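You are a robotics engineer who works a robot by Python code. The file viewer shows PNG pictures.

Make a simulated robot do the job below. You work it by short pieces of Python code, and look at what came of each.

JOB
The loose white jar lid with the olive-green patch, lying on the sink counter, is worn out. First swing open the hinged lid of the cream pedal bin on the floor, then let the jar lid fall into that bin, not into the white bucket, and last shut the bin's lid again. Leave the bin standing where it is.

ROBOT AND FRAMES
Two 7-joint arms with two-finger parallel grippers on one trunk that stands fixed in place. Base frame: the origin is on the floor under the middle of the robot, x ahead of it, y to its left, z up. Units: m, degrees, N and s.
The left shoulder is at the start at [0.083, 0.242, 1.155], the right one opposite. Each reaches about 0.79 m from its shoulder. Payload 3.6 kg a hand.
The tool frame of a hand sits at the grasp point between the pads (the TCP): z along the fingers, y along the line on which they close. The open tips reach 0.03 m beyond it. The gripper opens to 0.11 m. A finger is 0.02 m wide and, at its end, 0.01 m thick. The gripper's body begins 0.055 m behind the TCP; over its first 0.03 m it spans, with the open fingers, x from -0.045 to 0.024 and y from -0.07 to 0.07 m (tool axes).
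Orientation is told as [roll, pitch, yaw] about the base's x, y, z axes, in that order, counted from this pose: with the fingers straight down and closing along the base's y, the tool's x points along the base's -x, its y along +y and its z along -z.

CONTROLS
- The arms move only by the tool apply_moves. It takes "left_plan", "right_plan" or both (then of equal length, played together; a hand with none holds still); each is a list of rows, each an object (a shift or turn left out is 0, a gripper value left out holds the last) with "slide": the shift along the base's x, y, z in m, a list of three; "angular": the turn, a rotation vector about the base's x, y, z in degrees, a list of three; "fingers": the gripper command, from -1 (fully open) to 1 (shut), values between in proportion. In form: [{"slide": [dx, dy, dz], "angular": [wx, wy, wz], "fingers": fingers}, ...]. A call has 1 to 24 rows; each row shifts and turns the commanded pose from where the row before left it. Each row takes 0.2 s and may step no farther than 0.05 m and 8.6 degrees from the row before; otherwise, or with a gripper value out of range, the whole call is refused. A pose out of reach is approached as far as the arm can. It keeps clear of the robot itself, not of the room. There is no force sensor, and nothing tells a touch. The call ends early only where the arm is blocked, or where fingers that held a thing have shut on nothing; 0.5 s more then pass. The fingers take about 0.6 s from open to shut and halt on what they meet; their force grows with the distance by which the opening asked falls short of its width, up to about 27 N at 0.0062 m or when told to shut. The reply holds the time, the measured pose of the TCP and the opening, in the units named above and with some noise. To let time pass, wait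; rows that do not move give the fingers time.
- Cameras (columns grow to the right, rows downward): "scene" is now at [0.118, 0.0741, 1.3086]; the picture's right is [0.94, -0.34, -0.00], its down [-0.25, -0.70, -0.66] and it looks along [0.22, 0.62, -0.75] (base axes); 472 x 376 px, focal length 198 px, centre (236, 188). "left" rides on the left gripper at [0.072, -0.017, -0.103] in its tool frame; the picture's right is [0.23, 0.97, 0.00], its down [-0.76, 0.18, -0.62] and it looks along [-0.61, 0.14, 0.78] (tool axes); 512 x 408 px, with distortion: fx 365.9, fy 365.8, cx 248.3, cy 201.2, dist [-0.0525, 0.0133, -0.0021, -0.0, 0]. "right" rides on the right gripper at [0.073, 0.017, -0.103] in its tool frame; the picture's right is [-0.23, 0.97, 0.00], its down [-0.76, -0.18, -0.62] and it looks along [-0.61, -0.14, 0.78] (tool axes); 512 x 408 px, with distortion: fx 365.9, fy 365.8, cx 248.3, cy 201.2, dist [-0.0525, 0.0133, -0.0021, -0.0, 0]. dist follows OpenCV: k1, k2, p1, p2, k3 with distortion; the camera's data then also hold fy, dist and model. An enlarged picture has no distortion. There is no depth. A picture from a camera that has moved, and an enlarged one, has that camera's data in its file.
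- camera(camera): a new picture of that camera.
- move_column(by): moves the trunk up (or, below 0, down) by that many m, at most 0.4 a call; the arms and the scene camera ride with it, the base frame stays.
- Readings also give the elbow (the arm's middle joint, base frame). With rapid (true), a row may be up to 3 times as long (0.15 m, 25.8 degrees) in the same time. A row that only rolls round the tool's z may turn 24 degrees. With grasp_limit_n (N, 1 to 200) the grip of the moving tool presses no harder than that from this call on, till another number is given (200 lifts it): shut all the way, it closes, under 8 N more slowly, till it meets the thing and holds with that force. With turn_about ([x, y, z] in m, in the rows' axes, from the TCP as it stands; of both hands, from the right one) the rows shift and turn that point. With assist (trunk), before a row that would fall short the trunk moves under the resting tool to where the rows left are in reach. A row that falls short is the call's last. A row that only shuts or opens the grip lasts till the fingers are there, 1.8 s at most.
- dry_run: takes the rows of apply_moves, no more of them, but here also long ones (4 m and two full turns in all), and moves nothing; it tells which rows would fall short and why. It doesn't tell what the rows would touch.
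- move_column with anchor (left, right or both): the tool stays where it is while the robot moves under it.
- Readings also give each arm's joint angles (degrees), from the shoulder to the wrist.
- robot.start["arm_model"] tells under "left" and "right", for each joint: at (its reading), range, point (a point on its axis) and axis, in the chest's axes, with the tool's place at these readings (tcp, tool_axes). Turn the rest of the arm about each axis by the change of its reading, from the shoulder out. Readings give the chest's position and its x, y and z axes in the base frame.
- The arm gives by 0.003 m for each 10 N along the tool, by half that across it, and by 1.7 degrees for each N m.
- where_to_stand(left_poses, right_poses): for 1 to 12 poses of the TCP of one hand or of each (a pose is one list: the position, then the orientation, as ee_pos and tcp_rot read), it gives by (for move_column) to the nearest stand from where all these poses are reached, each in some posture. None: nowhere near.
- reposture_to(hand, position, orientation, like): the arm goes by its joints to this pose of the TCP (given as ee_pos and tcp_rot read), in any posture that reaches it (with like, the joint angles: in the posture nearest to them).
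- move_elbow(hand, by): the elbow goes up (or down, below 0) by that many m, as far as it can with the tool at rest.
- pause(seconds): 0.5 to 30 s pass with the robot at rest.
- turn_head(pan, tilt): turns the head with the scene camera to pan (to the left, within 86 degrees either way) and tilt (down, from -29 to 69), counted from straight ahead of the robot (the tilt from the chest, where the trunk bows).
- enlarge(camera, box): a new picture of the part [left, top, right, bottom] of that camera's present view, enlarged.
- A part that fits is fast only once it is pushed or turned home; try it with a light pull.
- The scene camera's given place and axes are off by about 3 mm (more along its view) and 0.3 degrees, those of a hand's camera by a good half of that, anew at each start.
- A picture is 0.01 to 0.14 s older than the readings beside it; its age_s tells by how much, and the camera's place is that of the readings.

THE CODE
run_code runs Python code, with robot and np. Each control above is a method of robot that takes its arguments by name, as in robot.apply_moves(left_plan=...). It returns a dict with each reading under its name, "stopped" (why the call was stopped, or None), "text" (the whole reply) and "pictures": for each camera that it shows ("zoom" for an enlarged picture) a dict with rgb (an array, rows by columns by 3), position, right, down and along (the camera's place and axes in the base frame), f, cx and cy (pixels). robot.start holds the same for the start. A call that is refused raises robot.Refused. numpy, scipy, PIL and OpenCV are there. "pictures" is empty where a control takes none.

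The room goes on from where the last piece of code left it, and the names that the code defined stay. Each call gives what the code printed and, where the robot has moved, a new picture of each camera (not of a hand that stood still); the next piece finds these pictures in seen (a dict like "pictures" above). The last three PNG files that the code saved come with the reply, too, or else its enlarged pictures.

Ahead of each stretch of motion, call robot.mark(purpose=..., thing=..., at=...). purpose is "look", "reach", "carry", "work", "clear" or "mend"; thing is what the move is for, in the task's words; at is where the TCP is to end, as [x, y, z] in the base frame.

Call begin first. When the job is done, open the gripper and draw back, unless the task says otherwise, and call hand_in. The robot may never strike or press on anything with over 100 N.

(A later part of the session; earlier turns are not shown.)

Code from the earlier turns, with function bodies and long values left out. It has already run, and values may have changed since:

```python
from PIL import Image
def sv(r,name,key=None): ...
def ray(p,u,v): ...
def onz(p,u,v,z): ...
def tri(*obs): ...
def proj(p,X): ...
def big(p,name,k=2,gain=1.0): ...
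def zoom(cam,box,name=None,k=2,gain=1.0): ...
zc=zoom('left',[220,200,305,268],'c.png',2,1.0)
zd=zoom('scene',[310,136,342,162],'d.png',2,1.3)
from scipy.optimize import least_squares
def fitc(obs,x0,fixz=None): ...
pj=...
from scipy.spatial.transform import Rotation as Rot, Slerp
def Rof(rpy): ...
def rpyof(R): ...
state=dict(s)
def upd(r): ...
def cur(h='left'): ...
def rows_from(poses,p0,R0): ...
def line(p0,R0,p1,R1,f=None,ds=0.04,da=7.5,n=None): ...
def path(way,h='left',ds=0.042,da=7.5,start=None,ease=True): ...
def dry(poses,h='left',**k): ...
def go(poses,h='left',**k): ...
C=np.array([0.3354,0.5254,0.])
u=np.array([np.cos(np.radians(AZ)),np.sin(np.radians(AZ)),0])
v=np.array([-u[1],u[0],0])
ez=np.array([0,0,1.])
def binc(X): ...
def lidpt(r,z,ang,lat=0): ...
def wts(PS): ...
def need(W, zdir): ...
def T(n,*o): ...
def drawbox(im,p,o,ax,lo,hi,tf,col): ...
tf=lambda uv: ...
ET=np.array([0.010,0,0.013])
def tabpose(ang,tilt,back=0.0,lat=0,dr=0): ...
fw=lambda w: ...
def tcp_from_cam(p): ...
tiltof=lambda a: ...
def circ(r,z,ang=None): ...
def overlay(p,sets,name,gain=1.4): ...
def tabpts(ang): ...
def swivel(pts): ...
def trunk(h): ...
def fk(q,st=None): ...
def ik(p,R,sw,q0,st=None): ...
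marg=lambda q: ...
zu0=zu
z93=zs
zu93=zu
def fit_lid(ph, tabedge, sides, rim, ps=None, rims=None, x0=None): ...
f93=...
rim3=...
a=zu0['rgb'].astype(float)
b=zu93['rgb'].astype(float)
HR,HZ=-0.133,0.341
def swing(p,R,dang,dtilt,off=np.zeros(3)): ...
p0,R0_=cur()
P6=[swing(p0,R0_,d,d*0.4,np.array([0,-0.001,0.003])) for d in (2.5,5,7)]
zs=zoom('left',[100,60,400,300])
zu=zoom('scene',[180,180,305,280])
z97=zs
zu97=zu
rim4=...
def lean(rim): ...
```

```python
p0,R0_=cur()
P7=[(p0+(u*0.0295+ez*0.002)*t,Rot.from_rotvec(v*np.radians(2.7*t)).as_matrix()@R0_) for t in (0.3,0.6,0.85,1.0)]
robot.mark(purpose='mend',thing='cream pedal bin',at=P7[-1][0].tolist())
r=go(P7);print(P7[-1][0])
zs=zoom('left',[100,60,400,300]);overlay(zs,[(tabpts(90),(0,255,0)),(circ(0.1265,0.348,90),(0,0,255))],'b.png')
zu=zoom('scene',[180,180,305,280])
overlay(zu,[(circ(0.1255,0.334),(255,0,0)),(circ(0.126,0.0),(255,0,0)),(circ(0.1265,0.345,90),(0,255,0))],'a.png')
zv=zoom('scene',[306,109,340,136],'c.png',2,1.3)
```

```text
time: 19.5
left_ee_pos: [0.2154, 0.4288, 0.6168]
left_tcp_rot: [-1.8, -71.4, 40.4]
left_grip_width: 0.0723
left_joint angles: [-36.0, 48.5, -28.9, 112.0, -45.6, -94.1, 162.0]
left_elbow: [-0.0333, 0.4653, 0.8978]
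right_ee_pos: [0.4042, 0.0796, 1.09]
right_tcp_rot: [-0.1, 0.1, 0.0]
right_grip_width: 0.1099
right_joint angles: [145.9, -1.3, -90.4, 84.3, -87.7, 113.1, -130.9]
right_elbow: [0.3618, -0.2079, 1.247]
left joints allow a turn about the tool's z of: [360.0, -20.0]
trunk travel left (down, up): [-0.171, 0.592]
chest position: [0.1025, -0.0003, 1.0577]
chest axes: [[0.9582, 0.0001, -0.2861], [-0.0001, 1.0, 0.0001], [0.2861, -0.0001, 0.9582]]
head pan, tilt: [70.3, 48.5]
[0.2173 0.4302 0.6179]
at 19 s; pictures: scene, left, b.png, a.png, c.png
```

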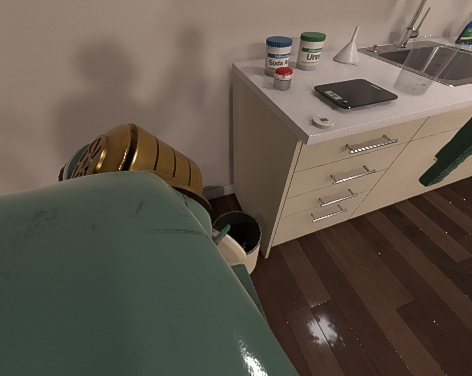

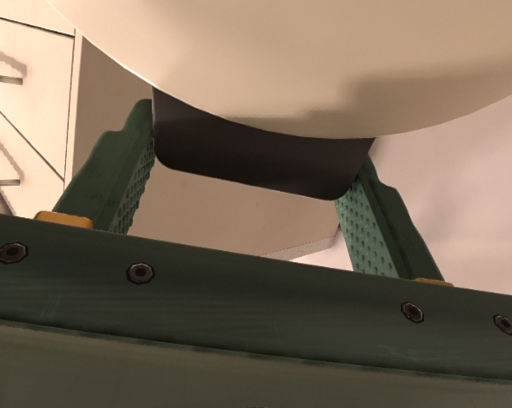

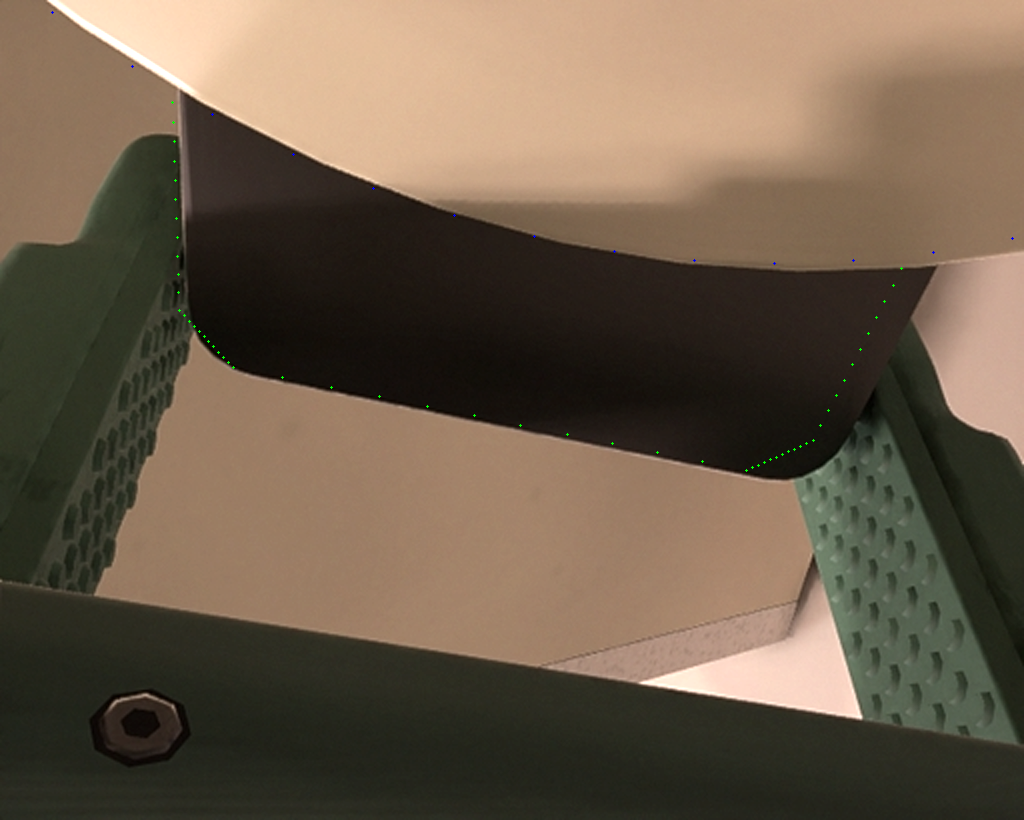

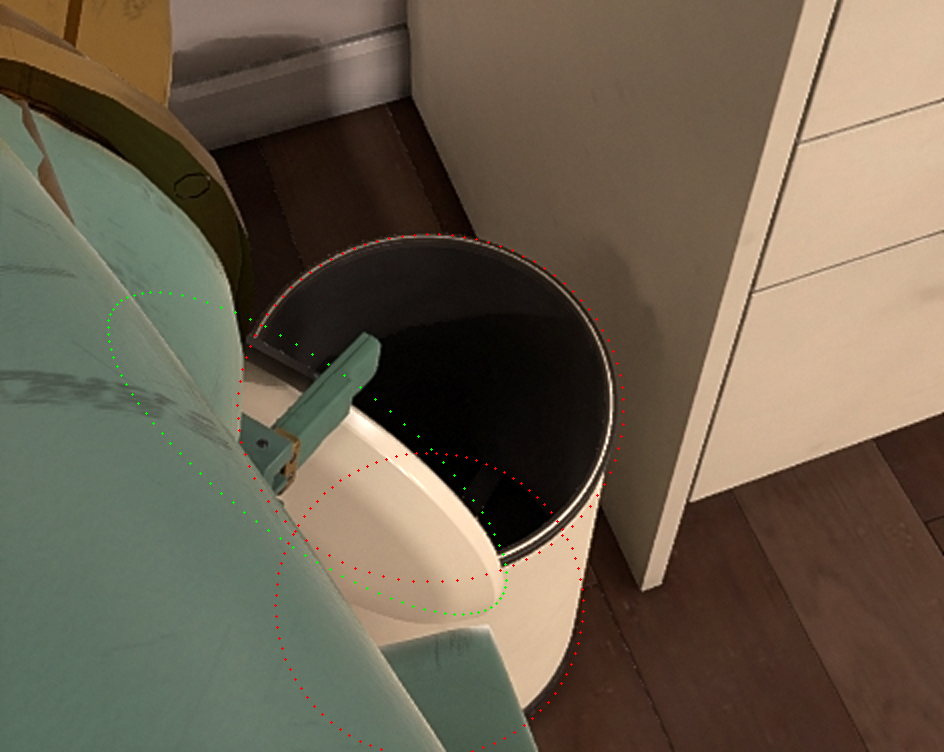

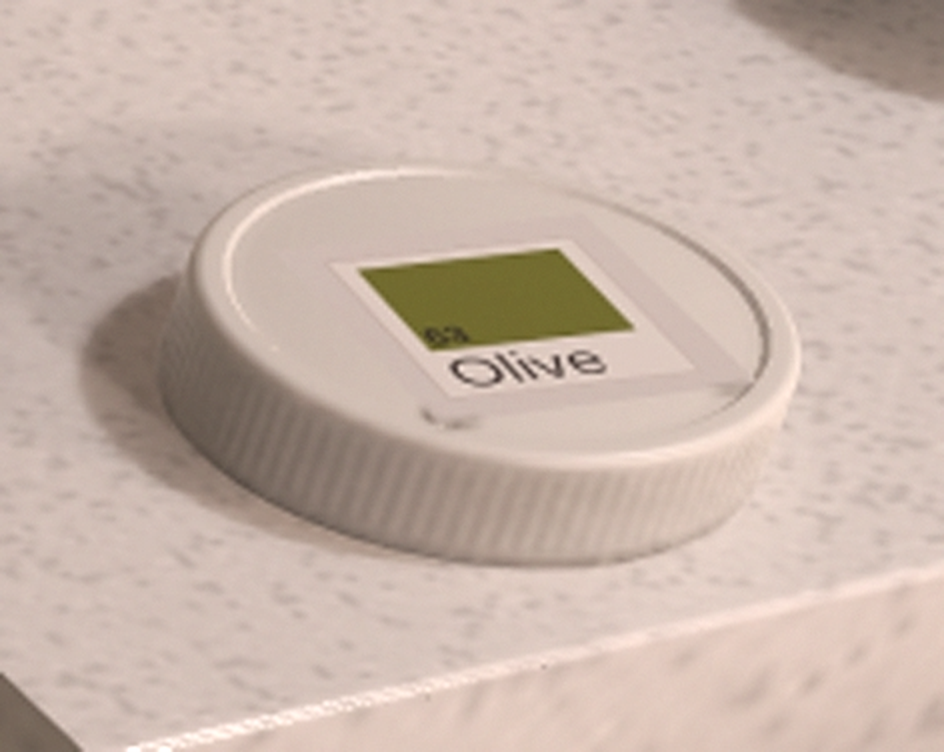

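```python
OPEN_POSE=cur();print(OPEN_POSE[0],binc(OPEN_POSE[0]+OPEN_POSE[1]@ET))
pj3=[(190,262),(215,215),(290,175),(400,163),(520,173),(640,207),(740,265),(790,320),(800,365),(765,420),(680,458),(570,470),(450,455),(340,418),(250,362),(200,305)]
for z in (0.912,0.914,0.916): print('jar',z,fitc([(zv,a/2,b/2) for a,b in pj3],[0.57,0.47,0.03,z],z))
print(fitc([(zv,a/2,b/2) for a,b in pj3]+[(zd,a/2,b/2) for a,b in pj],[0.57,0.47,0.03,0.915]))
J=np.array([0.576,0.4725])
p0,R0_=cur()
up=(p0+np.array([-0.003,-0.002,0.05]),R0_)
W=[(np.array([0.275,0.49,0.715]),Rof([0,-52,37]),fw(0.09)),(np.array([0.37,0.535,0.80]),Rof([0,-30,30]),fw(0.09)),(np.array([0.42,0.52,0.95]),Rof([0,-18,22]),fw(0.09)),(np.array([0.49,0.495,1.01]),Rof([0,-8,18]),fw(0.09)),(np.r_[J-[0.005,0.001],0.995],Rof([0,0,15]),fw(0.09))]
P8=path(W,start=up,ds=0.045)
dry([up]+P8)
camT=np.array([0.072,-0.017,-0.103])
for q in P8: print(q[0],'tip',q[0]+q[1]@[0,0,0.03],'cam',binc(q[0]+q[1]@camT),'d',round(float(np.linalg.norm(q[0]-0.19*q[1][:,2]-[0.121,0.241,1.052])),3))
```

```text
[0.2154 0.4288 0.6168] [-0.1449  0.0003  0.6032]
jar 0.912 (array([0.5779, 0.4767, 0.0299, 0.912 ]), np.float64(0.0006474682521346968))
jar 0.914 (array([0.5751, 0.4739, 0.0297, 0.914 ]), np.float64(0.0006430081038849081))
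jar 0.916 (array([0.5723, 0.4712, 0.0295, 0.916 ]), np.float64(0.0006385840603749214))
(array([0.5701, 0.469 , 0.0292, 0.9176]), np.float64(0.0011815236239670276))
16 rows: every row is in reach
[0.2246 0.4426 0.6755] tip [0.2463 0.4597 0.6638] cam [-0.2613 -0.0104  0.6491] d 0.319
[0.2467 0.4667 0.6922] tip [0.2673 0.4826 0.6773] cam [-0.2314 -0.0041  0.681 ] d 0.293
[0.2707 0.487  0.7115] tip [0.2899 0.5015 0.6935] cam [-0.2005 -0.002   0.7156] d 0.276
[0.299  0.5052 0.7333] tip [0.3167 0.5178 0.7126] cam [-0.1661 -0.0017  0.752 ] d 0.271
[0.3315 0.5226 0.7582] tip [0.3475 0.5332 0.7351] cam [-0.1271 -0.0044  0.7913] d 0.282
[0.3603 0.5336 0.7863] tip [0.3743 0.5421 0.7611] cam [-0.0932 -0.01    0.8334] d 0.302
[0.379  0.5345 0.8191] tip [0.3914 0.5414 0.7927] cam [-0.0738 -0.0173  0.8758] d 0.315
[0.3911 0.5317 0.8605] tip [0.4024 0.5375 0.8333] cam [-0.0627 -0.0238  0.9232] d 0.323
[0.402  0.5271 0.9042] tip [0.4121 0.5318 0.8764] cam [-0.0534 -0.0311  0.973 ] d 0.337
[0.4162 0.5213 0.9431] tip [0.425  0.525  0.9147] cam [-0.0417 -0.0416  1.0177] d 0.358
[0.4398 0.513  0.9773] tip [0.4468 0.5156 0.9483] cam [-0.0227 -0.0615  1.059 ] d 0.39
[0.4733 0.5007 1.0057] tip [0.4783 0.5024 0.9762] cam [ 0.0023 -0.0914  1.0945] d 0.43
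[0.5092 0.489  1.0097] tip [0.5122 0.4899 0.9799] cam [ 0.0295 -0.123   1.1048] d 0.466
[0.5494 0.4774 1.0036] tip [0.5504 0.4777 0.9736] cam [ 0.06   -0.1578  1.104 ] d 0.503
[0.571  0.4715 0.995 ] tip [0.571  0.4715 0.965 ] cam [ 0.0765 -0.1764  1.098 ] d 0.523
at 19 s; pictures: scene
```

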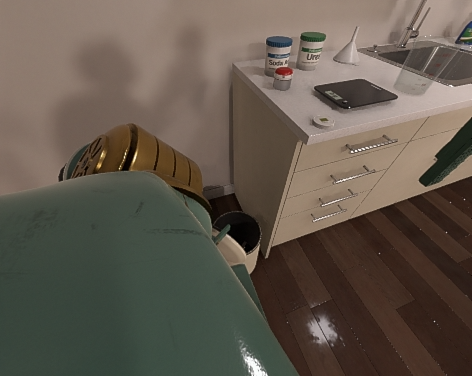

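```python
p0,R0_=cur()
robot.mark(purpose='clear',thing='hinged lid of the cream pedal bin',at=up[0].tolist())
r=go([(p0,R0_,fw(0.098))]+line(p0,R0_,*up,n=2))
zs=zoom('left',[100,0,400,240]);overlay(zs,[(tabpts(90),(0,255,0)),(circ(0.1265,0.348,90),(0,0,255))],'b.png')
zu=zoom('scene',[180,180,305,280])
overlay(zu,[(circ(0.1255,0.334),(255,0,0)),(circ(0.126,0.0),(255,0,0)),(circ(0.1265,0.345,90),(0,255,0))],'a.png')
P8=path(W,ds=0.045);dry(P8);
```

```text
time: 20.8
left_ee_pos: [0.2124, 0.4259, 0.6653]
left_tcp_rot: [-1.6, -71.1, 40.8]
left_grip_width: 0.0985
left_joint angles: [-44.3, 52.8, -24.3, 123.1, -41.8, -99.1, 160.5]
left_elbow: [-0.0393, 0.483, 0.9326]
right_ee_pos: [0.4046, 0.0799, 1.0898]
right_tcp_rot: [-0.1, 0.1, 0.0]
right_grip_width: 0.1099
right_joint angles: [145.8, -1.3, -90.4, 84.3, -87.7, 113.0, -130.8]
right_elbow: [0.3647, -0.2069, 1.2502]
left joints allow a turn about the tool's z of: [360.0, -30.0]
trunk travel left (down, up): [-0.171, 0.592]
chest position: [0.1018, -0.001, 1.0589]
chest axes: [[0.9584, -0.0001, -0.2854], [0.0, 1.0, -0.0002], [0.2854, 0.0002, 0.9584]]
head pan, tilt: [70.3, 48.5]
15 rows: every row is in reach
at 21 s; pictures: scene, left, b.png, a.png
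```

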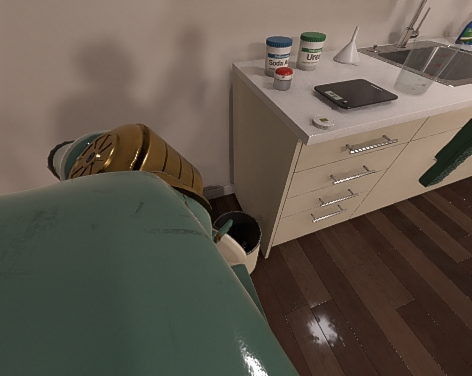

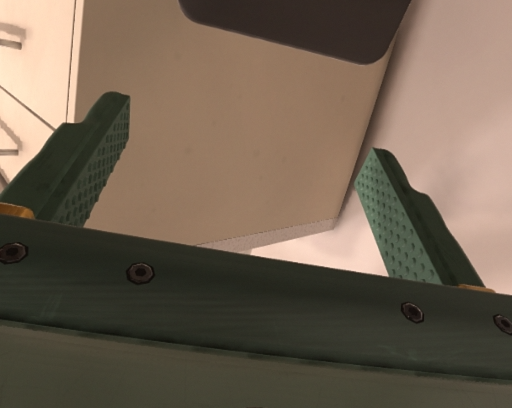

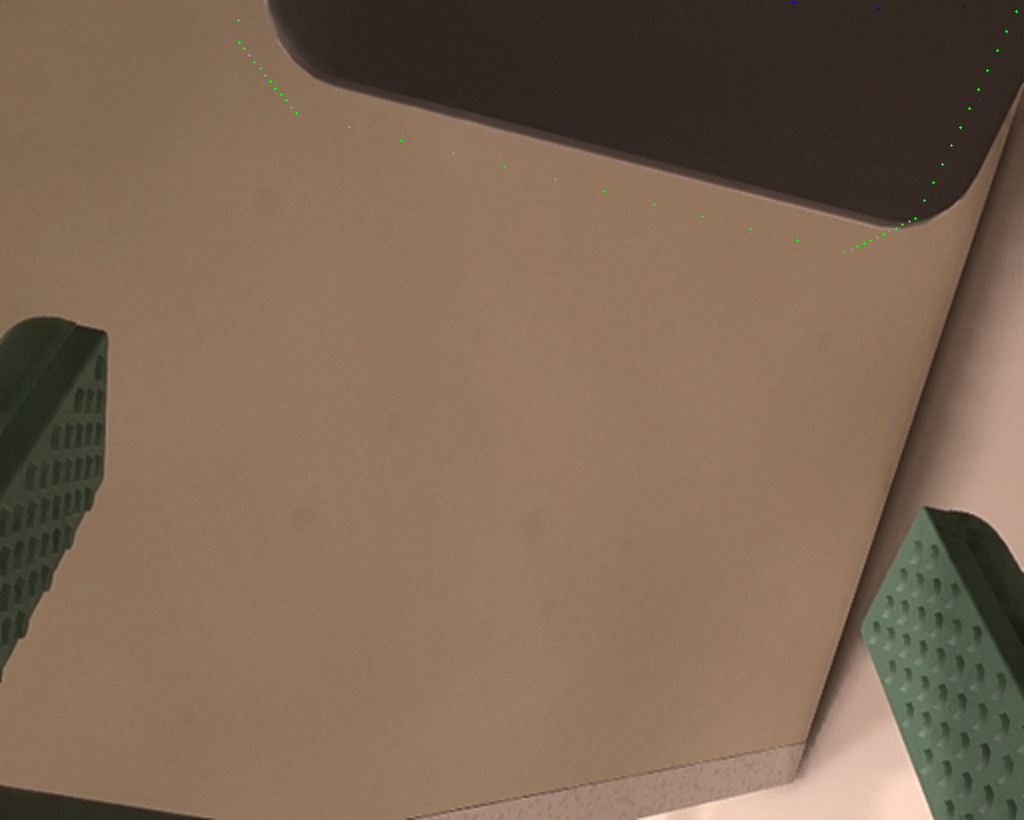

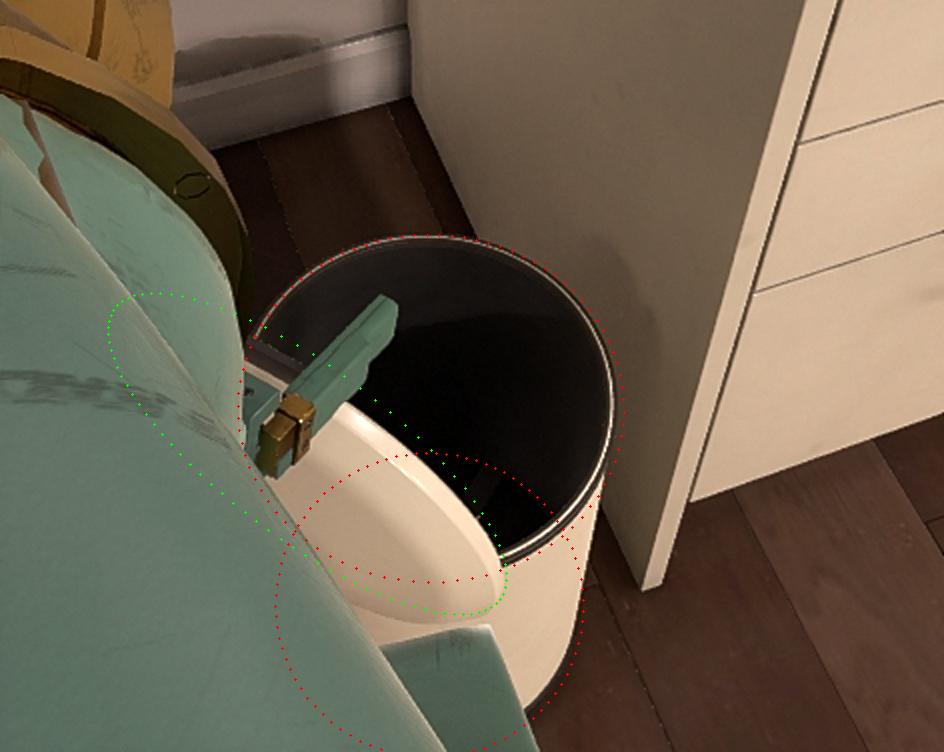

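```python
zopen=zs;zuopen=zu;UP_POSE=cur()
robot.mark(purpose='reach',thing='white jar lid with the olive-green patch',at=P8[-1][0].tolist())
r=go(P8);print(P8[-1][0])
zw=zoom('left',[130,0,370,192],'a.png',2,1.0)
```

```text
time: 26.3
left_ee_pos: [0.5711, 0.473, 0.9954]
left_tcp_rot: [-0.3, -0.1, 14.8]
left_grip_width: 0.0897
left_joint angles: [-49.2, 119.8, 77.9, 71.4, 144.3, -128.0, 71.5]
left_elbow: [0.2904, 0.4971, 1.1201]
right_ee_pos: [0.4048, 0.0799, 1.0898]
right_tcp_rot: [-0.1, 0.1, 0.0]
right_grip_width: 0.1099
right_joint angles: [146.0, -1.3, -90.4, 84.2, -87.7, 113.2, -130.9]
right_elbow: [0.3626, -0.2033, 1.2499]
left joints allow a turn about the tool's z of: [250.0, -130.0]
trunk travel left (down, up): [-0.171, 0.592]
chest position: [0.1037, 0.0005, 1.0575]
chest axes: [[0.9579, -0.0001, -0.2873], [0.0001, 1.0, -0.0003], [0.2873, 0.0002, 0.9579]]
head pan, tilt: [70.3, 48.5]
[0.571  0.4715 0.995 ]
at 26 s; pictures: scene, left, a.png
```

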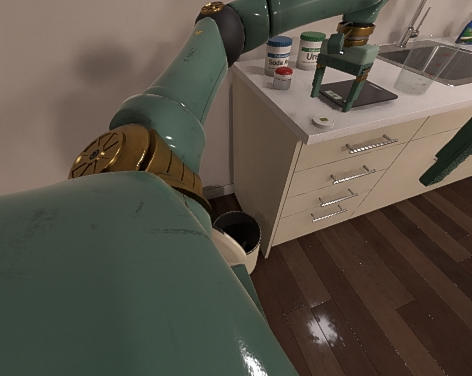

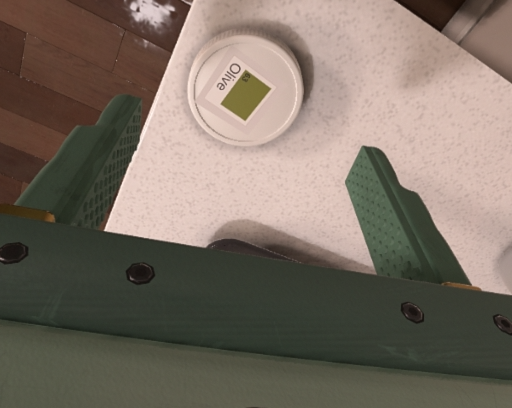

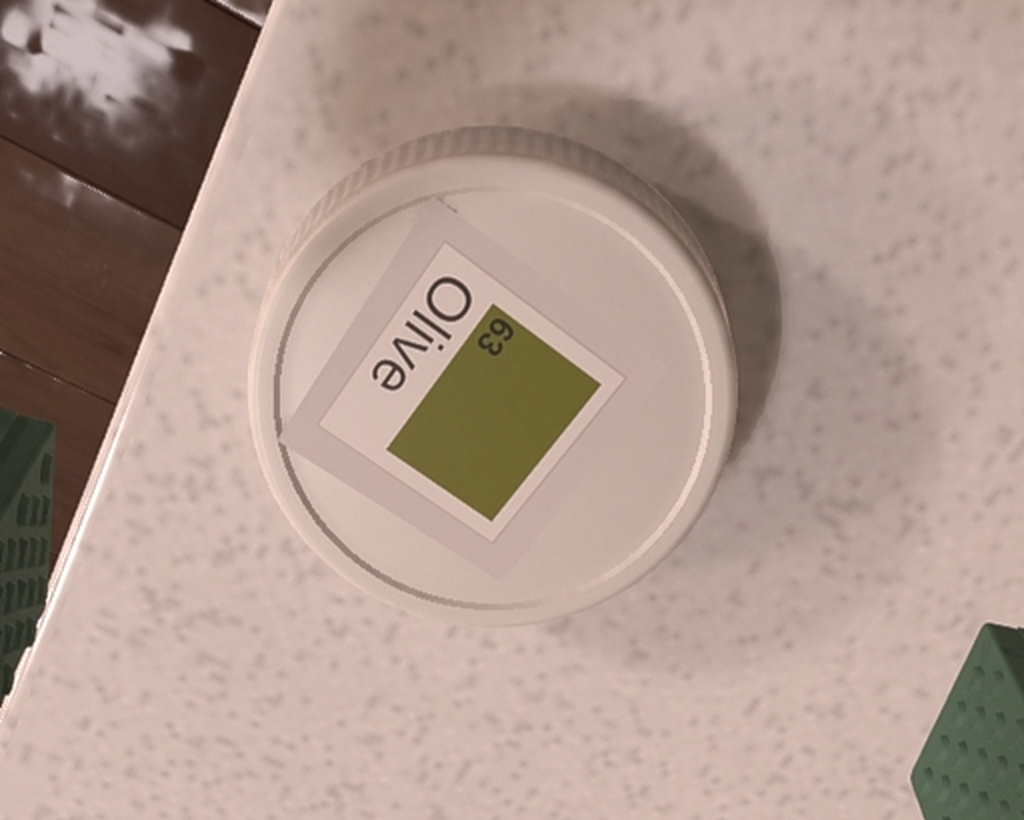

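```python
T('p63',(zw,493,304),(zc,449,646));T('p2',(zw,601,384),(zc,586,683))
T('p63',(zw,493,304),(zv,431,351));T('p2',(zw,601,384),(zv,358,269));T('p3',(zw,492,522),(zv,558,249));T('p4',(zw,387,449),(zv,635,329))
pw=[(249,390),(275,290),(340,205),(420,163),(495,153),(580,172),(660,225),(720,320),(737,400),(715,490),(660,568),(580,615),(490,629),(400,608),(320,555),(265,470)]
for z in (0.913,0.915,0.917): print('jar',z,fitc([(zw,a/2,b/2) for a,b in pw],[0.57,0.47,0.03,z],z))
pwb=[(290,240),(345,176),(420,136),(495,125),(580,143),(660,196),(710,270)]
for z in (0.898,0.9,0.902,0.904): print('jar bottom',z,fitc([(zw,a/2,b/2) for a,b in pwb],[0.57,0.47,0.03,z],z))
print(tcp_from_cam(zw))
```

```text
p63 [0.5577 0.465  0.9239] [ 0.1347 -0.1868  0.9239] [0.0007 0.0007]
p2 [0.5598 0.4805 0.9241] [ 0.1462 -0.1761  0.9241] [0.0006 0.0006]
p63 [0.5604 0.4663 0.9164] [ 0.1377 -0.1875  0.9164] [0.0007 0.0007]
p2 [0.5629 0.4823 0.9165] [ 0.1497 -0.1766  0.9165] [0.0009 0.0009]
p3 [0.5855 0.4794 0.9158] [ 0.1655 -0.1931  0.9158] [0.0007 0.0007]
p4 [0.5827 0.4632 0.9162] [ 0.153  -0.204   0.9162] [0.0006 0.0006]
jar 0.913 (array([0.5732, 0.4738, 0.0306, 0.913 ]), np.float64(0.0005425293654282987))
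jar 0.915 (array([0.5724, 0.4734, 0.0302, 0.915 ]), np.float64(0.0005367278613327697))
jar 0.917 (array([0.5717, 0.4731, 0.0299, 0.917 ]), np.float64(0.0005308593869245912))
jar bottom 0.898 (array([0.574 , 0.474 , 0.0312, 0.898 ]), np.float64(5.9980923450095314e-05))
jar bottom 0.9 (array([0.5733, 0.4737, 0.0309, 0.9   ]), np.float64(5.938498141188145e-05))
jar bottom 0.902 (array([0.5726, 0.4733, 0.0306, 0.902 ]), np.float64(5.878649364513683e-05))
jar bottom 0.904 (array([0.5719, 0.473 , 0.0303, 0.904 ]), np.float64(5.818495997874165e-05))
(array([0.5706, 0.4738, 0.9945]), array([-0.4484,  0.0269, 15.0008]))
at 26 s; pictures: none, as the robot has not moved
```

```python
pj_=np.array([0.5728,0.4728,0.935]);Rj=Rof([0,0,15])
p0,R0_=cur()
P9=[(p0+(pj_-p0)*t,Rj,fw(0.085)) for t in (0.4,0.75,0.93,1.0)]+[(pj_,Rj,1.0)]
r=dry(P9)
assert 'every row' in r['text']
robot.mark(purpose='reach',thing='white jar lid with the olive-green patch',at=pj_.tolist())
r=go(P9,grasp_limit_n=12)
zoom('scene',[295,85,355,133],'a.png',2,1.3);
```

```text
5 rows: every row is in reach
time: 29.2
left_ee_pos: [0.5707, 0.4718, 0.9403]
left_tcp_rot: [0.0, 0.1, 15.0]
left_grip_width: 0.059
left_joint angles: [-52.7, 118.4, 72.2, 74.6, 136.9, -114.2, 64.3]
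left_elbow: [0.2861, 0.5016, 1.1099]
right_ee_pos: [0.4019, 0.0781, 1.0899]
right_tcp_rot: [-0.1, 0.1, 0.0]
right_grip_width: 0.1099
right_joint angles: [145.4, -1.3, -90.6, 84.5, -87.8, 112.7, -130.6]
right_elbow: [0.3613, -0.2092, 1.2502]
left joints allow a turn about the tool's z of: [240.0, -140.0]
trunk travel left (down, up): [-0.171, 0.592]
chest position: [0.1007, -0.0006, 1.0614]
chest axes: [[0.9594, 0.0003, -0.2819], [-0.0002, 1.0, 0.0006], [0.2819, -0.0005, 0.9594]]
head pan, tilt: [70.3, 48.5]
at 29 s; pictures: scene, left, a.png
```

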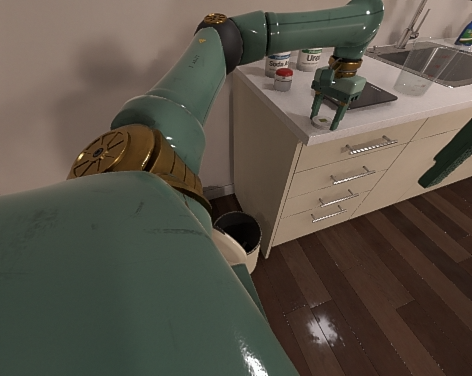

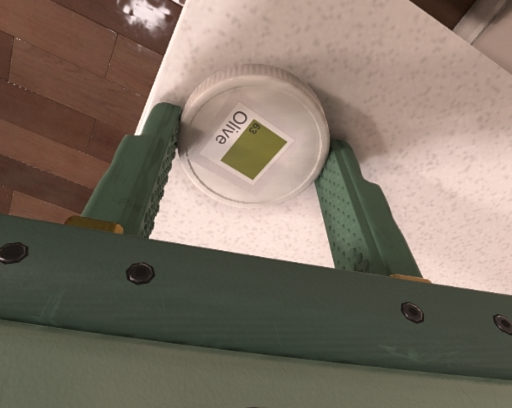

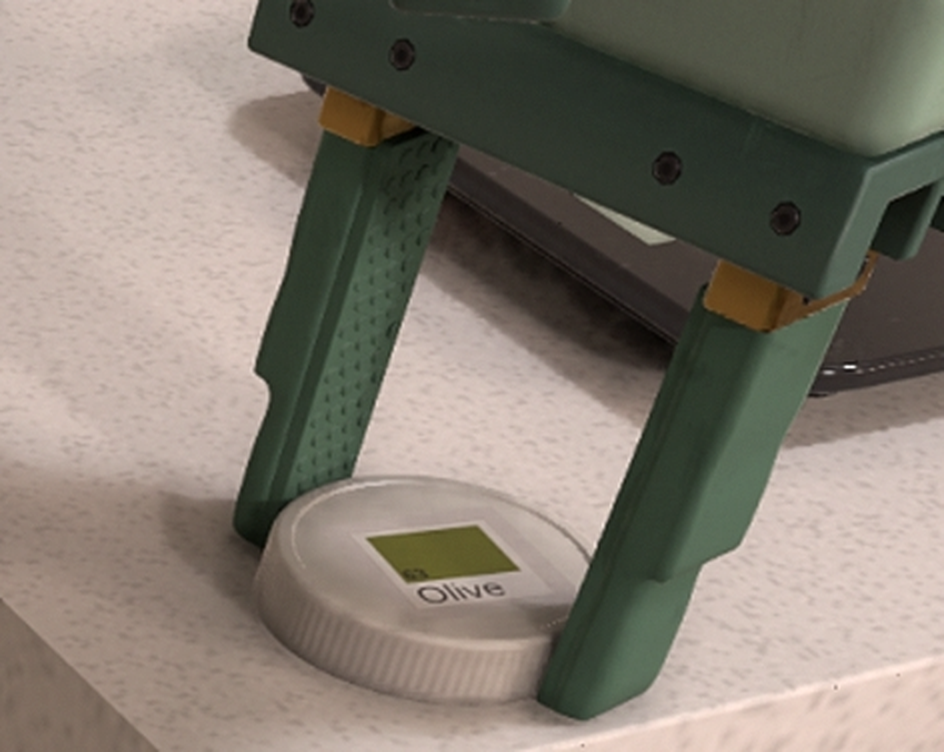

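```python
zx=zoom('left',[130,30,370,222],'b.png',2,1.0)
print(tcp_from_cam(zx))
zy=zoom('scene',[295,85,355,133])
pt,rp=tcp_from_cam(zx);Rt=Rof(rp)
def tipbox(w):
    out=[]
    for sg in (1,-1):
        c=[(0.01,w/2),(0.01,w/2+0.01),(-0.01,w/2+0.01),(-0.01,w/2),(0.01,w/2)]
        for a,b in zip(c[:-1],c[1:]):
            for t in np.linspace(0,1,8): out.append(pt+Rt@np.array([a[0]+(b[0]-a[0])*t,sg*(a[1]+(b[1]-a[1])*t),0.03]))
    return np.array(out)
t=np.linspace(0,2*np.pi,60);jc=lambda z:np.c_[0.5725+0.03*np.cos(t),0.473+0.03*np.sin(t),np.full(60,z)]
overlay(zy,[(tipbox(0.059),(255,0,0)),(jc(0.916),(0,0,255)),(jc(0.902),(0,255,0))],'a.png',1.2)
overlay(zx,[(tipbox(0.059),(255,0,0)),(jc(0.916),(0,0,255)),(jc(0.902),(0,255,0))],'b.png',1.0)
```

```text
(array([0.5727, 0.4722, 0.939 ]), array([-0.2608, -0.1355, 15.073 ]))
at 29 s; pictures: a.png, b.png
```

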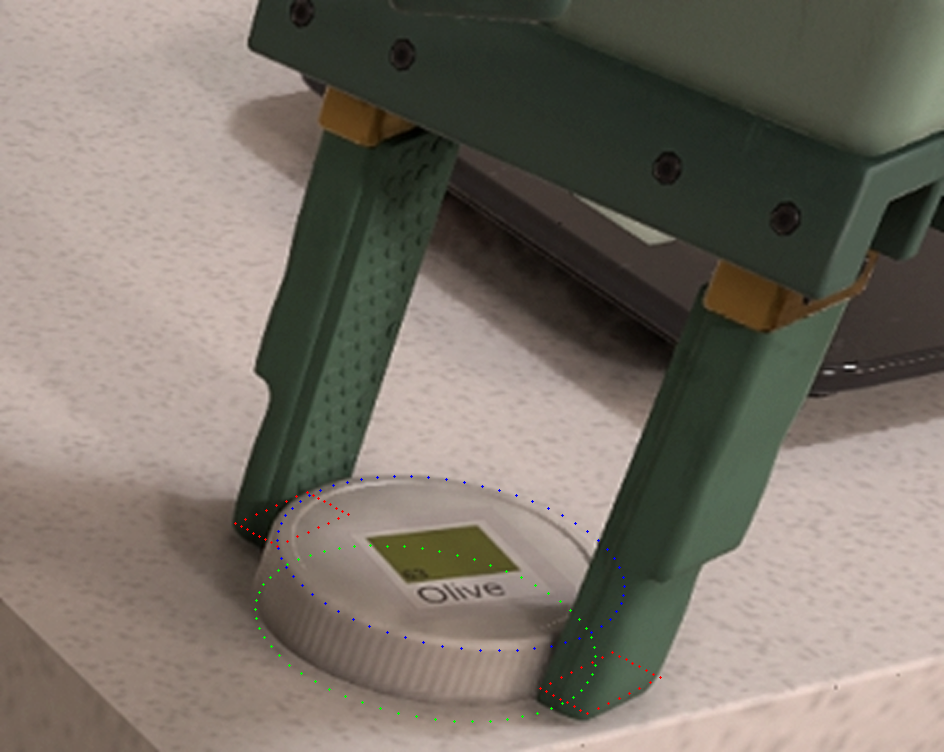

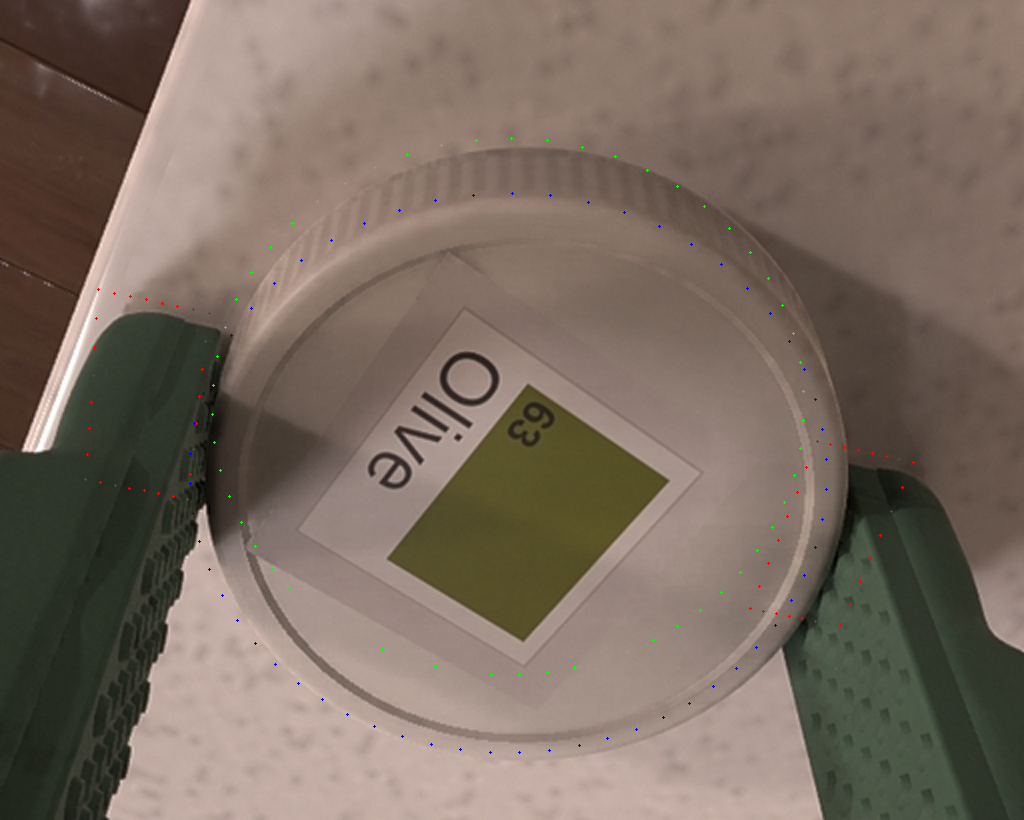

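```python
p0,R0_=cur()
DROP=np.array([0.343,0.533,0.42])
W2=[(np.array([0.565,0.473,0.985]),Rof([0,0,15])),(np.array([0.48,0.495,0.995]),Rof([0,-5,18])),(np.array([0.41,0.52,0.94]),Rof([0,-8,21])),(np.array([0.37,0.535,0.78]),Rof([0,-8,27])),(np.array([0.35,0.537,0.6]),Rof([0,-3,33])),(DROP,Rof([0,0,36]))]
P10=path(W2,ds=0.044)
dry(P10)
for q in P10: print(q[0],'cam',binc(q[0]+q[1]@camT),'d',round(float(np.linalg.norm(q[0]-0.19*q[1][:,2]-[0.121,0.241,1.052])),3))
```

```text
19 rows: every row is in reach
[0.5687 0.4722 0.9713] cam [ 0.0752 -0.1744  1.0743] d 0.516
[0.5532 0.4758 0.9892] cam [ 0.0632 -0.162   1.0907] d 0.504
[0.5068 0.4875 0.9942] cam [ 0.0304 -0.124   1.0925] d 0.465
[0.4658 0.4996 0.9922] cam [ 0.0027 -0.0895  1.0878] d 0.433
[0.4304 0.5123 0.9671] cam [-0.0192 -0.0586  1.0607] d 0.404
[0.4074 0.521  0.9348] cam [-0.0336 -0.0388  1.0268] d 0.383
[0.3939 0.5264 0.8992] cam [-0.0409 -0.0284  0.9911] d 0.372
[0.3835 0.5307 0.8578] cam [-0.0464 -0.0208  0.9497] d 0.367
[0.3755 0.5337 0.8143] cam [-0.0509 -0.0157  0.9063] d 0.367
[0.3688 0.5352 0.7724] cam [-0.0548 -0.0127  0.8647] d 0.372
[0.3629 0.5359 0.7313] cam [-0.0571 -0.0108  0.8253] d 0.385
[0.3578 0.5365 0.69  ] cam [-0.0588 -0.0095  0.7857] d 0.401
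[0.3536 0.5368 0.6485] cam [-0.0598 -0.0088  0.7457] d 0.421
[0.3504 0.537  0.607 ] cam [-0.06   -0.0089  0.7058] d 0.445
[0.348  0.5368 0.5655] cam [-0.0605 -0.0088  0.6654] d 0.471
[0.3459 0.5362 0.524 ] cam [-0.0613 -0.0089  0.6248] d 0.498
[0.3442 0.5351 0.4824] cam [-0.0619 -0.0097  0.5841] d 0.527
[0.3432 0.5338 0.4408] cam [-0.0622 -0.0111  0.5434] d 0.558
[0.343 0.533 0.42 ] cam [-0.0621 -0.0121  0.523 ] d 0.574
at 29 s; pictures: scene
```

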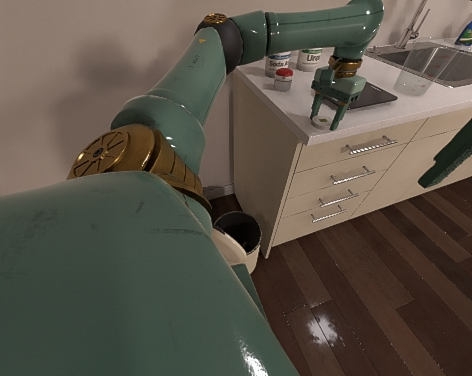

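```python
DROP=np.array([0.349,0.537,0.435]);W2[-1]=(DROP,Rof([0,0,36]));W2[-2]=(np.array([0.355,0.54,0.6]),Rof([0,-3,33]))
P10=path(W2,ds=0.044)
assert 'every row' in dry(P10)['text']
robot.mark(purpose='carry',thing='white jar lid with the olive-green patch',at=DROP.tolist())
r=go(P10)
zoom('scene',[180,180,305,280],'a.png',2,1.4);
```

```text
19 rows: every row is in reach
time: 33.4
left_ee_pos: [0.3499, 0.5372, 0.4292]
left_tcp_rot: [-0.1, -0.2, 36.0]
left_grip_width: 0.059
left_joint angles: [17.8, 40.0, -14.2, 48.4, 69.0, -60.9, 31.2]
left_elbow: [0.155, 0.4367, 0.8074]
right_ee_pos: [0.4038, 0.0791, 1.0893]
right_tcp_rot: [-0.1, 0.1, 0.0]
right_grip_width: 0.1099
right_joint angles: [145.9, -1.3, -90.4, 84.3, -87.7, 113.1, -130.8]
right_elbow: [0.359, -0.206, 1.2488]
left joints allow a turn about the tool's z of: [200.0, -150.0]
trunk travel left (down, up): [-0.171, 0.592]
chest position: [0.1044, 0.0004, 1.0565]
chest axes: [[0.9582, -0.0001, -0.2863], [0.0, 1.0, -0.0002], [0.2863, 0.0002, 0.9582]]
head pan, tilt: [70.3, 48.5]
at 33 s; pictures: scene, left, a.png
```

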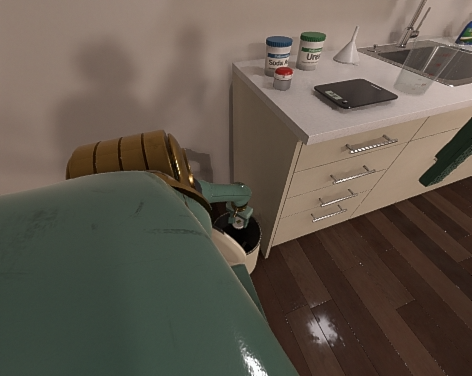

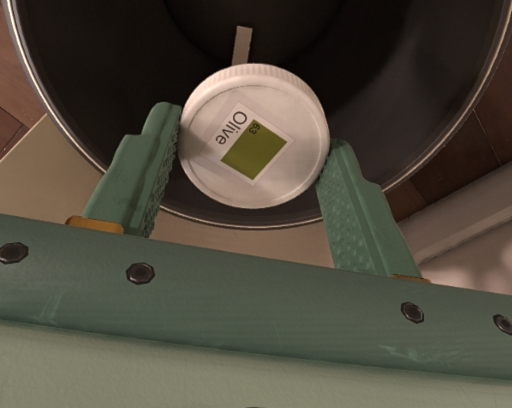

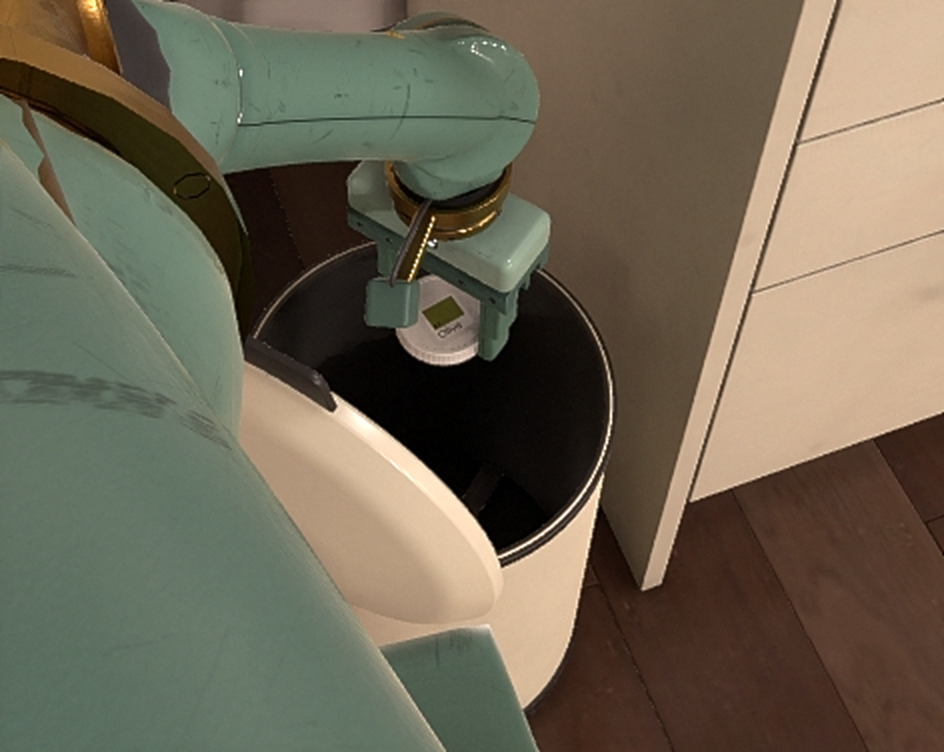

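```python
robot.mark(purpose='clear',thing='white jar lid with the olive-green patch',at=list(state['left_ee_pos']))
r=upd(robot.apply_moves(left_plan=[{'fingers':fw(0.098)}]));print(r['text'])
zoom('scene',[180,180,305,280],'a.png',2,1.4)
zoom('left',[130,0,370,192],'b.png',2,1.6);
```

```text
time: 33.9
left_ee_pos: [0.3501, 0.5372, 0.429]
left_tcp_rot: [-0.1, -0.2, 36.0]
left_grip_width: 0.0978
left_joint angles: [17.9, 40.0, -14.2, 48.2, 69.0, -60.9, 31.0]
left_elbow: [0.1548, 0.4384, 0.808]
right_ee_pos: [0.4036, 0.0791, 1.0892]
right_tcp_rot: [-0.1, 0.1, 0.0]
right_grip_width: 0.1099
right_joint angles: [145.8, -1.3, -90.4, 84.3, -87.7, 113.1, -130.8]
right_elbow: [0.359, -0.206, 1.2488]
left joints allow a turn about the tool's z of: [200.0, -150.0]
trunk travel left (down, up): [-0.171, 0.592]
chest position: [0.1041, 0.0003, 1.0565]
chest axes: [[0.9582, -0.0001, -0.286], [0.0, 1.0, -0.0002], [0.286, 0.0002, 0.9582]]
head pan, tilt: [70.3, 48.5]
at 34 s; pictures: scene, left, a.png, b.png
```

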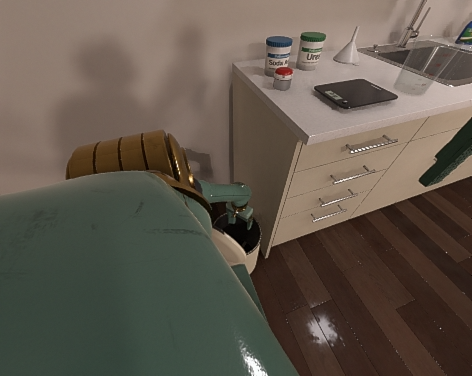

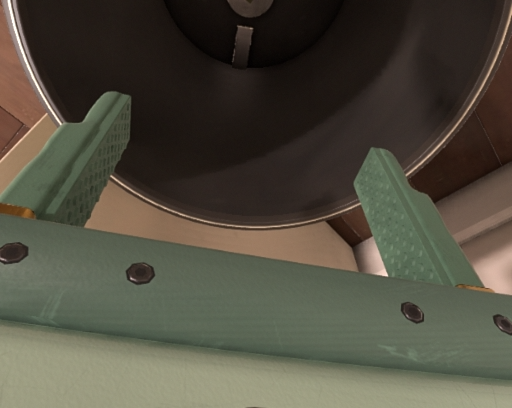

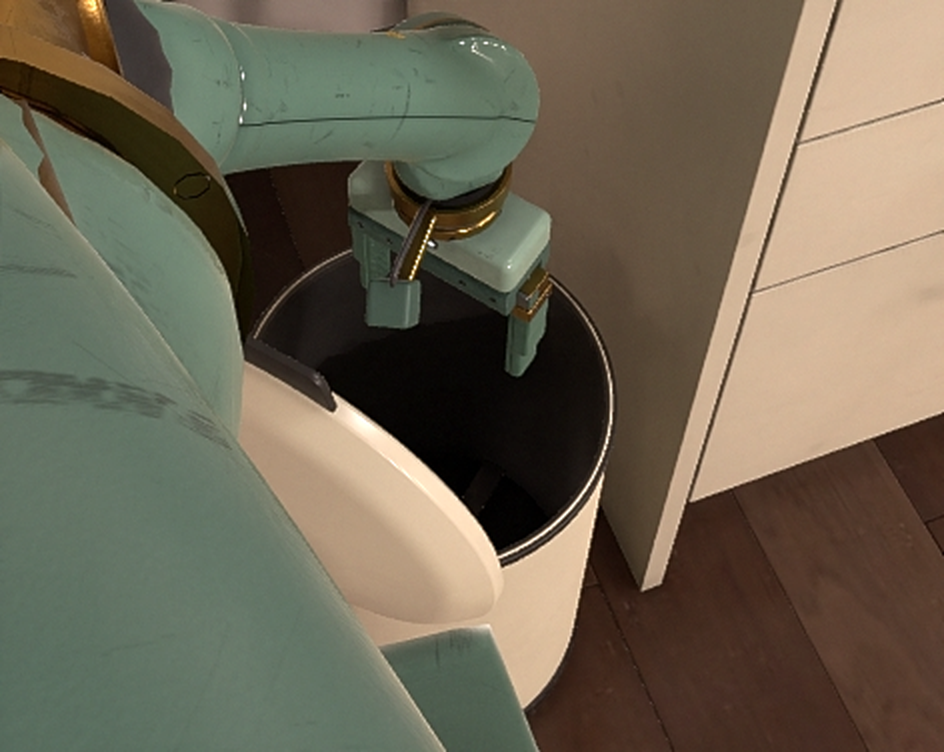

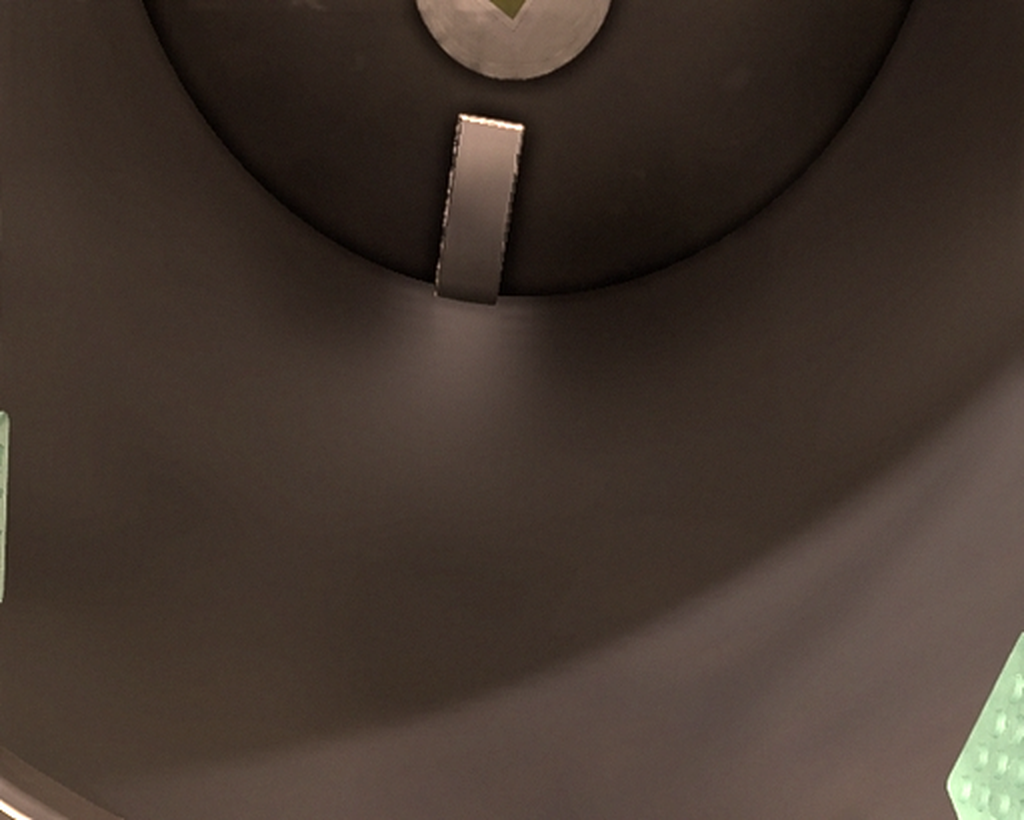

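```python
Lb=seen['left']
zrim=zoom('left',[0,0,512,408])
rimL=[(Lb,a,b) for a,b in [(3,2),(20,57),(52,116),(115,181),(180,215),(255,228),(320,218),(355,205),(420,163),(470,104),(505,32)]]
print(fitc(rimL,[0.33,0.52,0.12,0.337],0.337))
lidcloud=np.vstack([circ(r_,z_,91) for r_,z_ in ((0.1265,0.339),(0.1265,0.349),(0.11,0.36),(0.08,0.37),(0.04,0.378))]+[tabpts(91)])
def handpts(w):
    P=[camT+np.array([a,b,c])*0.016 for a in (-1,1) for b in (-1,1) for c in (-1,1)]
    P+=[camT*t+(1-t)*np.array([0.03,-0.007,-0.125]) for t in np.linspace(0,1,5)]
    P+=[[x,y,z] for x in (-0.024,0.024) for y in np.linspace(-0.06,0.06,7) for z in (-0.055,-0.08,-0.1)]
    P+=[[x,sg*(w/2+y),z] for x in (-0.01,0.01) for sg in (1,-1) for y in (0,0.012) for z in np.linspace(-0.05,0.03,9)]
    P+=[[0.06*np.cos(a),0.06*np.sin(a),z] for a in np.linspace(0,6.28,12) for z in (-0.15,-0.19,-0.23)]
    return np.array(P,float)
from scipy.spatial.distance import cdist
W3=[(np.array([0.348,0.537,0.58]),Rof([0,-8,38])),(np.array([0.32,0.52,0.675]),Rof([0,-28,39])),(np.array([0.26,0.47,0.695]),Rof([0,-52,39])),(np.array([0.2125,0.428,0.66]),Rof([0,-70,39]))]
P11=path(W3,ds=0.044)
pgr,Rgr=OPEN_POSE[0],Rof([0,-70,39])
dry(P11+[(pgr,Rgr)]+[swing(pgr,Rgr,-d,-d*0.53) for d in (8,16,24,32,40,50,55)])
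for q in P11: print(q[0],'clear',round(cdist(q[0]+handpts(0.098)@q[1].T,lidcloud).min(),3),'d',round(float(np.linalg.norm(q[0]-0.19*q[1][:,2]-[0.121,0.241,1.052])),3))
```

```text
(array([0.3331, 0.5263, 0.1264, 0.337 ]), np.float64(0.0007155295513576188))
20 rows: every row is in reach
[0.35   0.5372 0.4593] clear 0.065 d 0.546
[0.3496 0.5372 0.5073] clear 0.06 d 0.507
[0.3488 0.5371 0.5522] clear 0.063 d 0.47
[0.3468 0.5365 0.5949] clear 0.074 d 0.433
[0.337  0.5308 0.6403] clear 0.084 d 0.382
[0.3227 0.5218 0.6722] clear 0.092 d 0.338
[0.3065 0.5099 0.6835] clear 0.085 d 0.309
[0.2861 0.4927 0.6912] clear 0.084 d 0.287
[0.2646 0.474  0.6949] clear 0.086 d 0.276
[0.2441 0.4562 0.6899] clear 0.068 d 0.285
[0.2231 0.4376 0.6719] clear 0.042 d 0.317
[0.2125 0.428  0.66  ] clear 0.03 d 0.339
at 34 s; pictures: scene, 205_zoom.png
```

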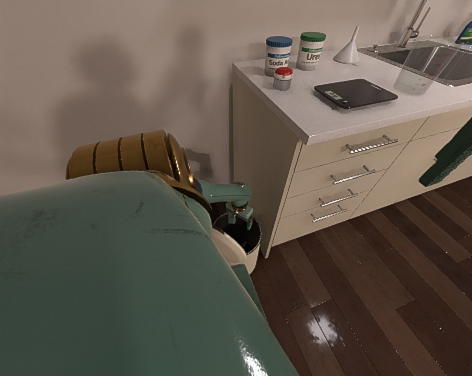

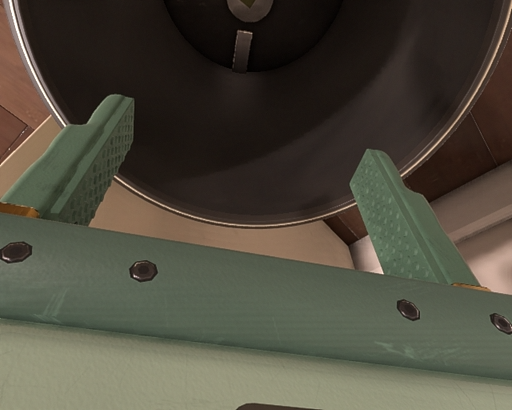

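```python
robot.mark(purpose='reach',thing='hinged lid of the cream pedal bin',at=P11[-1][0].tolist())
r=go(P11);print(P11[-1][0])
zs=zoom('left',[100,0,430,264]);overlay(zs,[(tabpts(91),(0,255,0)),(circ(0.1265,0.348,91),(0,0,255))],'b.png')
zoom('scene',[180,180,305,280],'a.png',2,1.4);print(tcp_from_cam(zs))
```

```text
time: 37.3
left_ee_pos: [0.2128, 0.4282, 0.6594]
left_tcp_rot: [0.2, -69.8, 39.0]
left_grip_width: 0.0978
left_joint angles: [-46.6, -6.8, 19.7, 123.0, -94.5, -19.4, 127.4]
left_elbow: [-0.1416, 0.2147, 0.8885]
right_ee_pos: [0.4034, 0.0791, 1.0892]
right_tcp_rot: [-0.1, 0.1, 0.0]
right_grip_width: 0.1099
right_joint angles: [145.9, -1.3, -90.4, 84.3, -87.7, 113.1, -130.9]
right_elbow: [0.365, -0.2056, 1.2471]
left joints allow a turn about the tool's z of: [50.0, -40.0]
trunk travel left (down, up): [-0.171, 0.592]
chest position: [0.104, 0.0003, 1.0562]
chest axes: [[0.9582, -0.0001, -0.2862], [0.0, 1.0, -0.0002], [0.2862, 0.0002, 0.9582]]
head pan, tilt: [70.3, 48.5]
[0.2125 0.428  0.66  ]
(array([0.214 , 0.4301, 0.6596]), array([ -0.468 , -69.8236,  39.3972]))
at 37 s; pictures: scene, left, b.png, a.png
```

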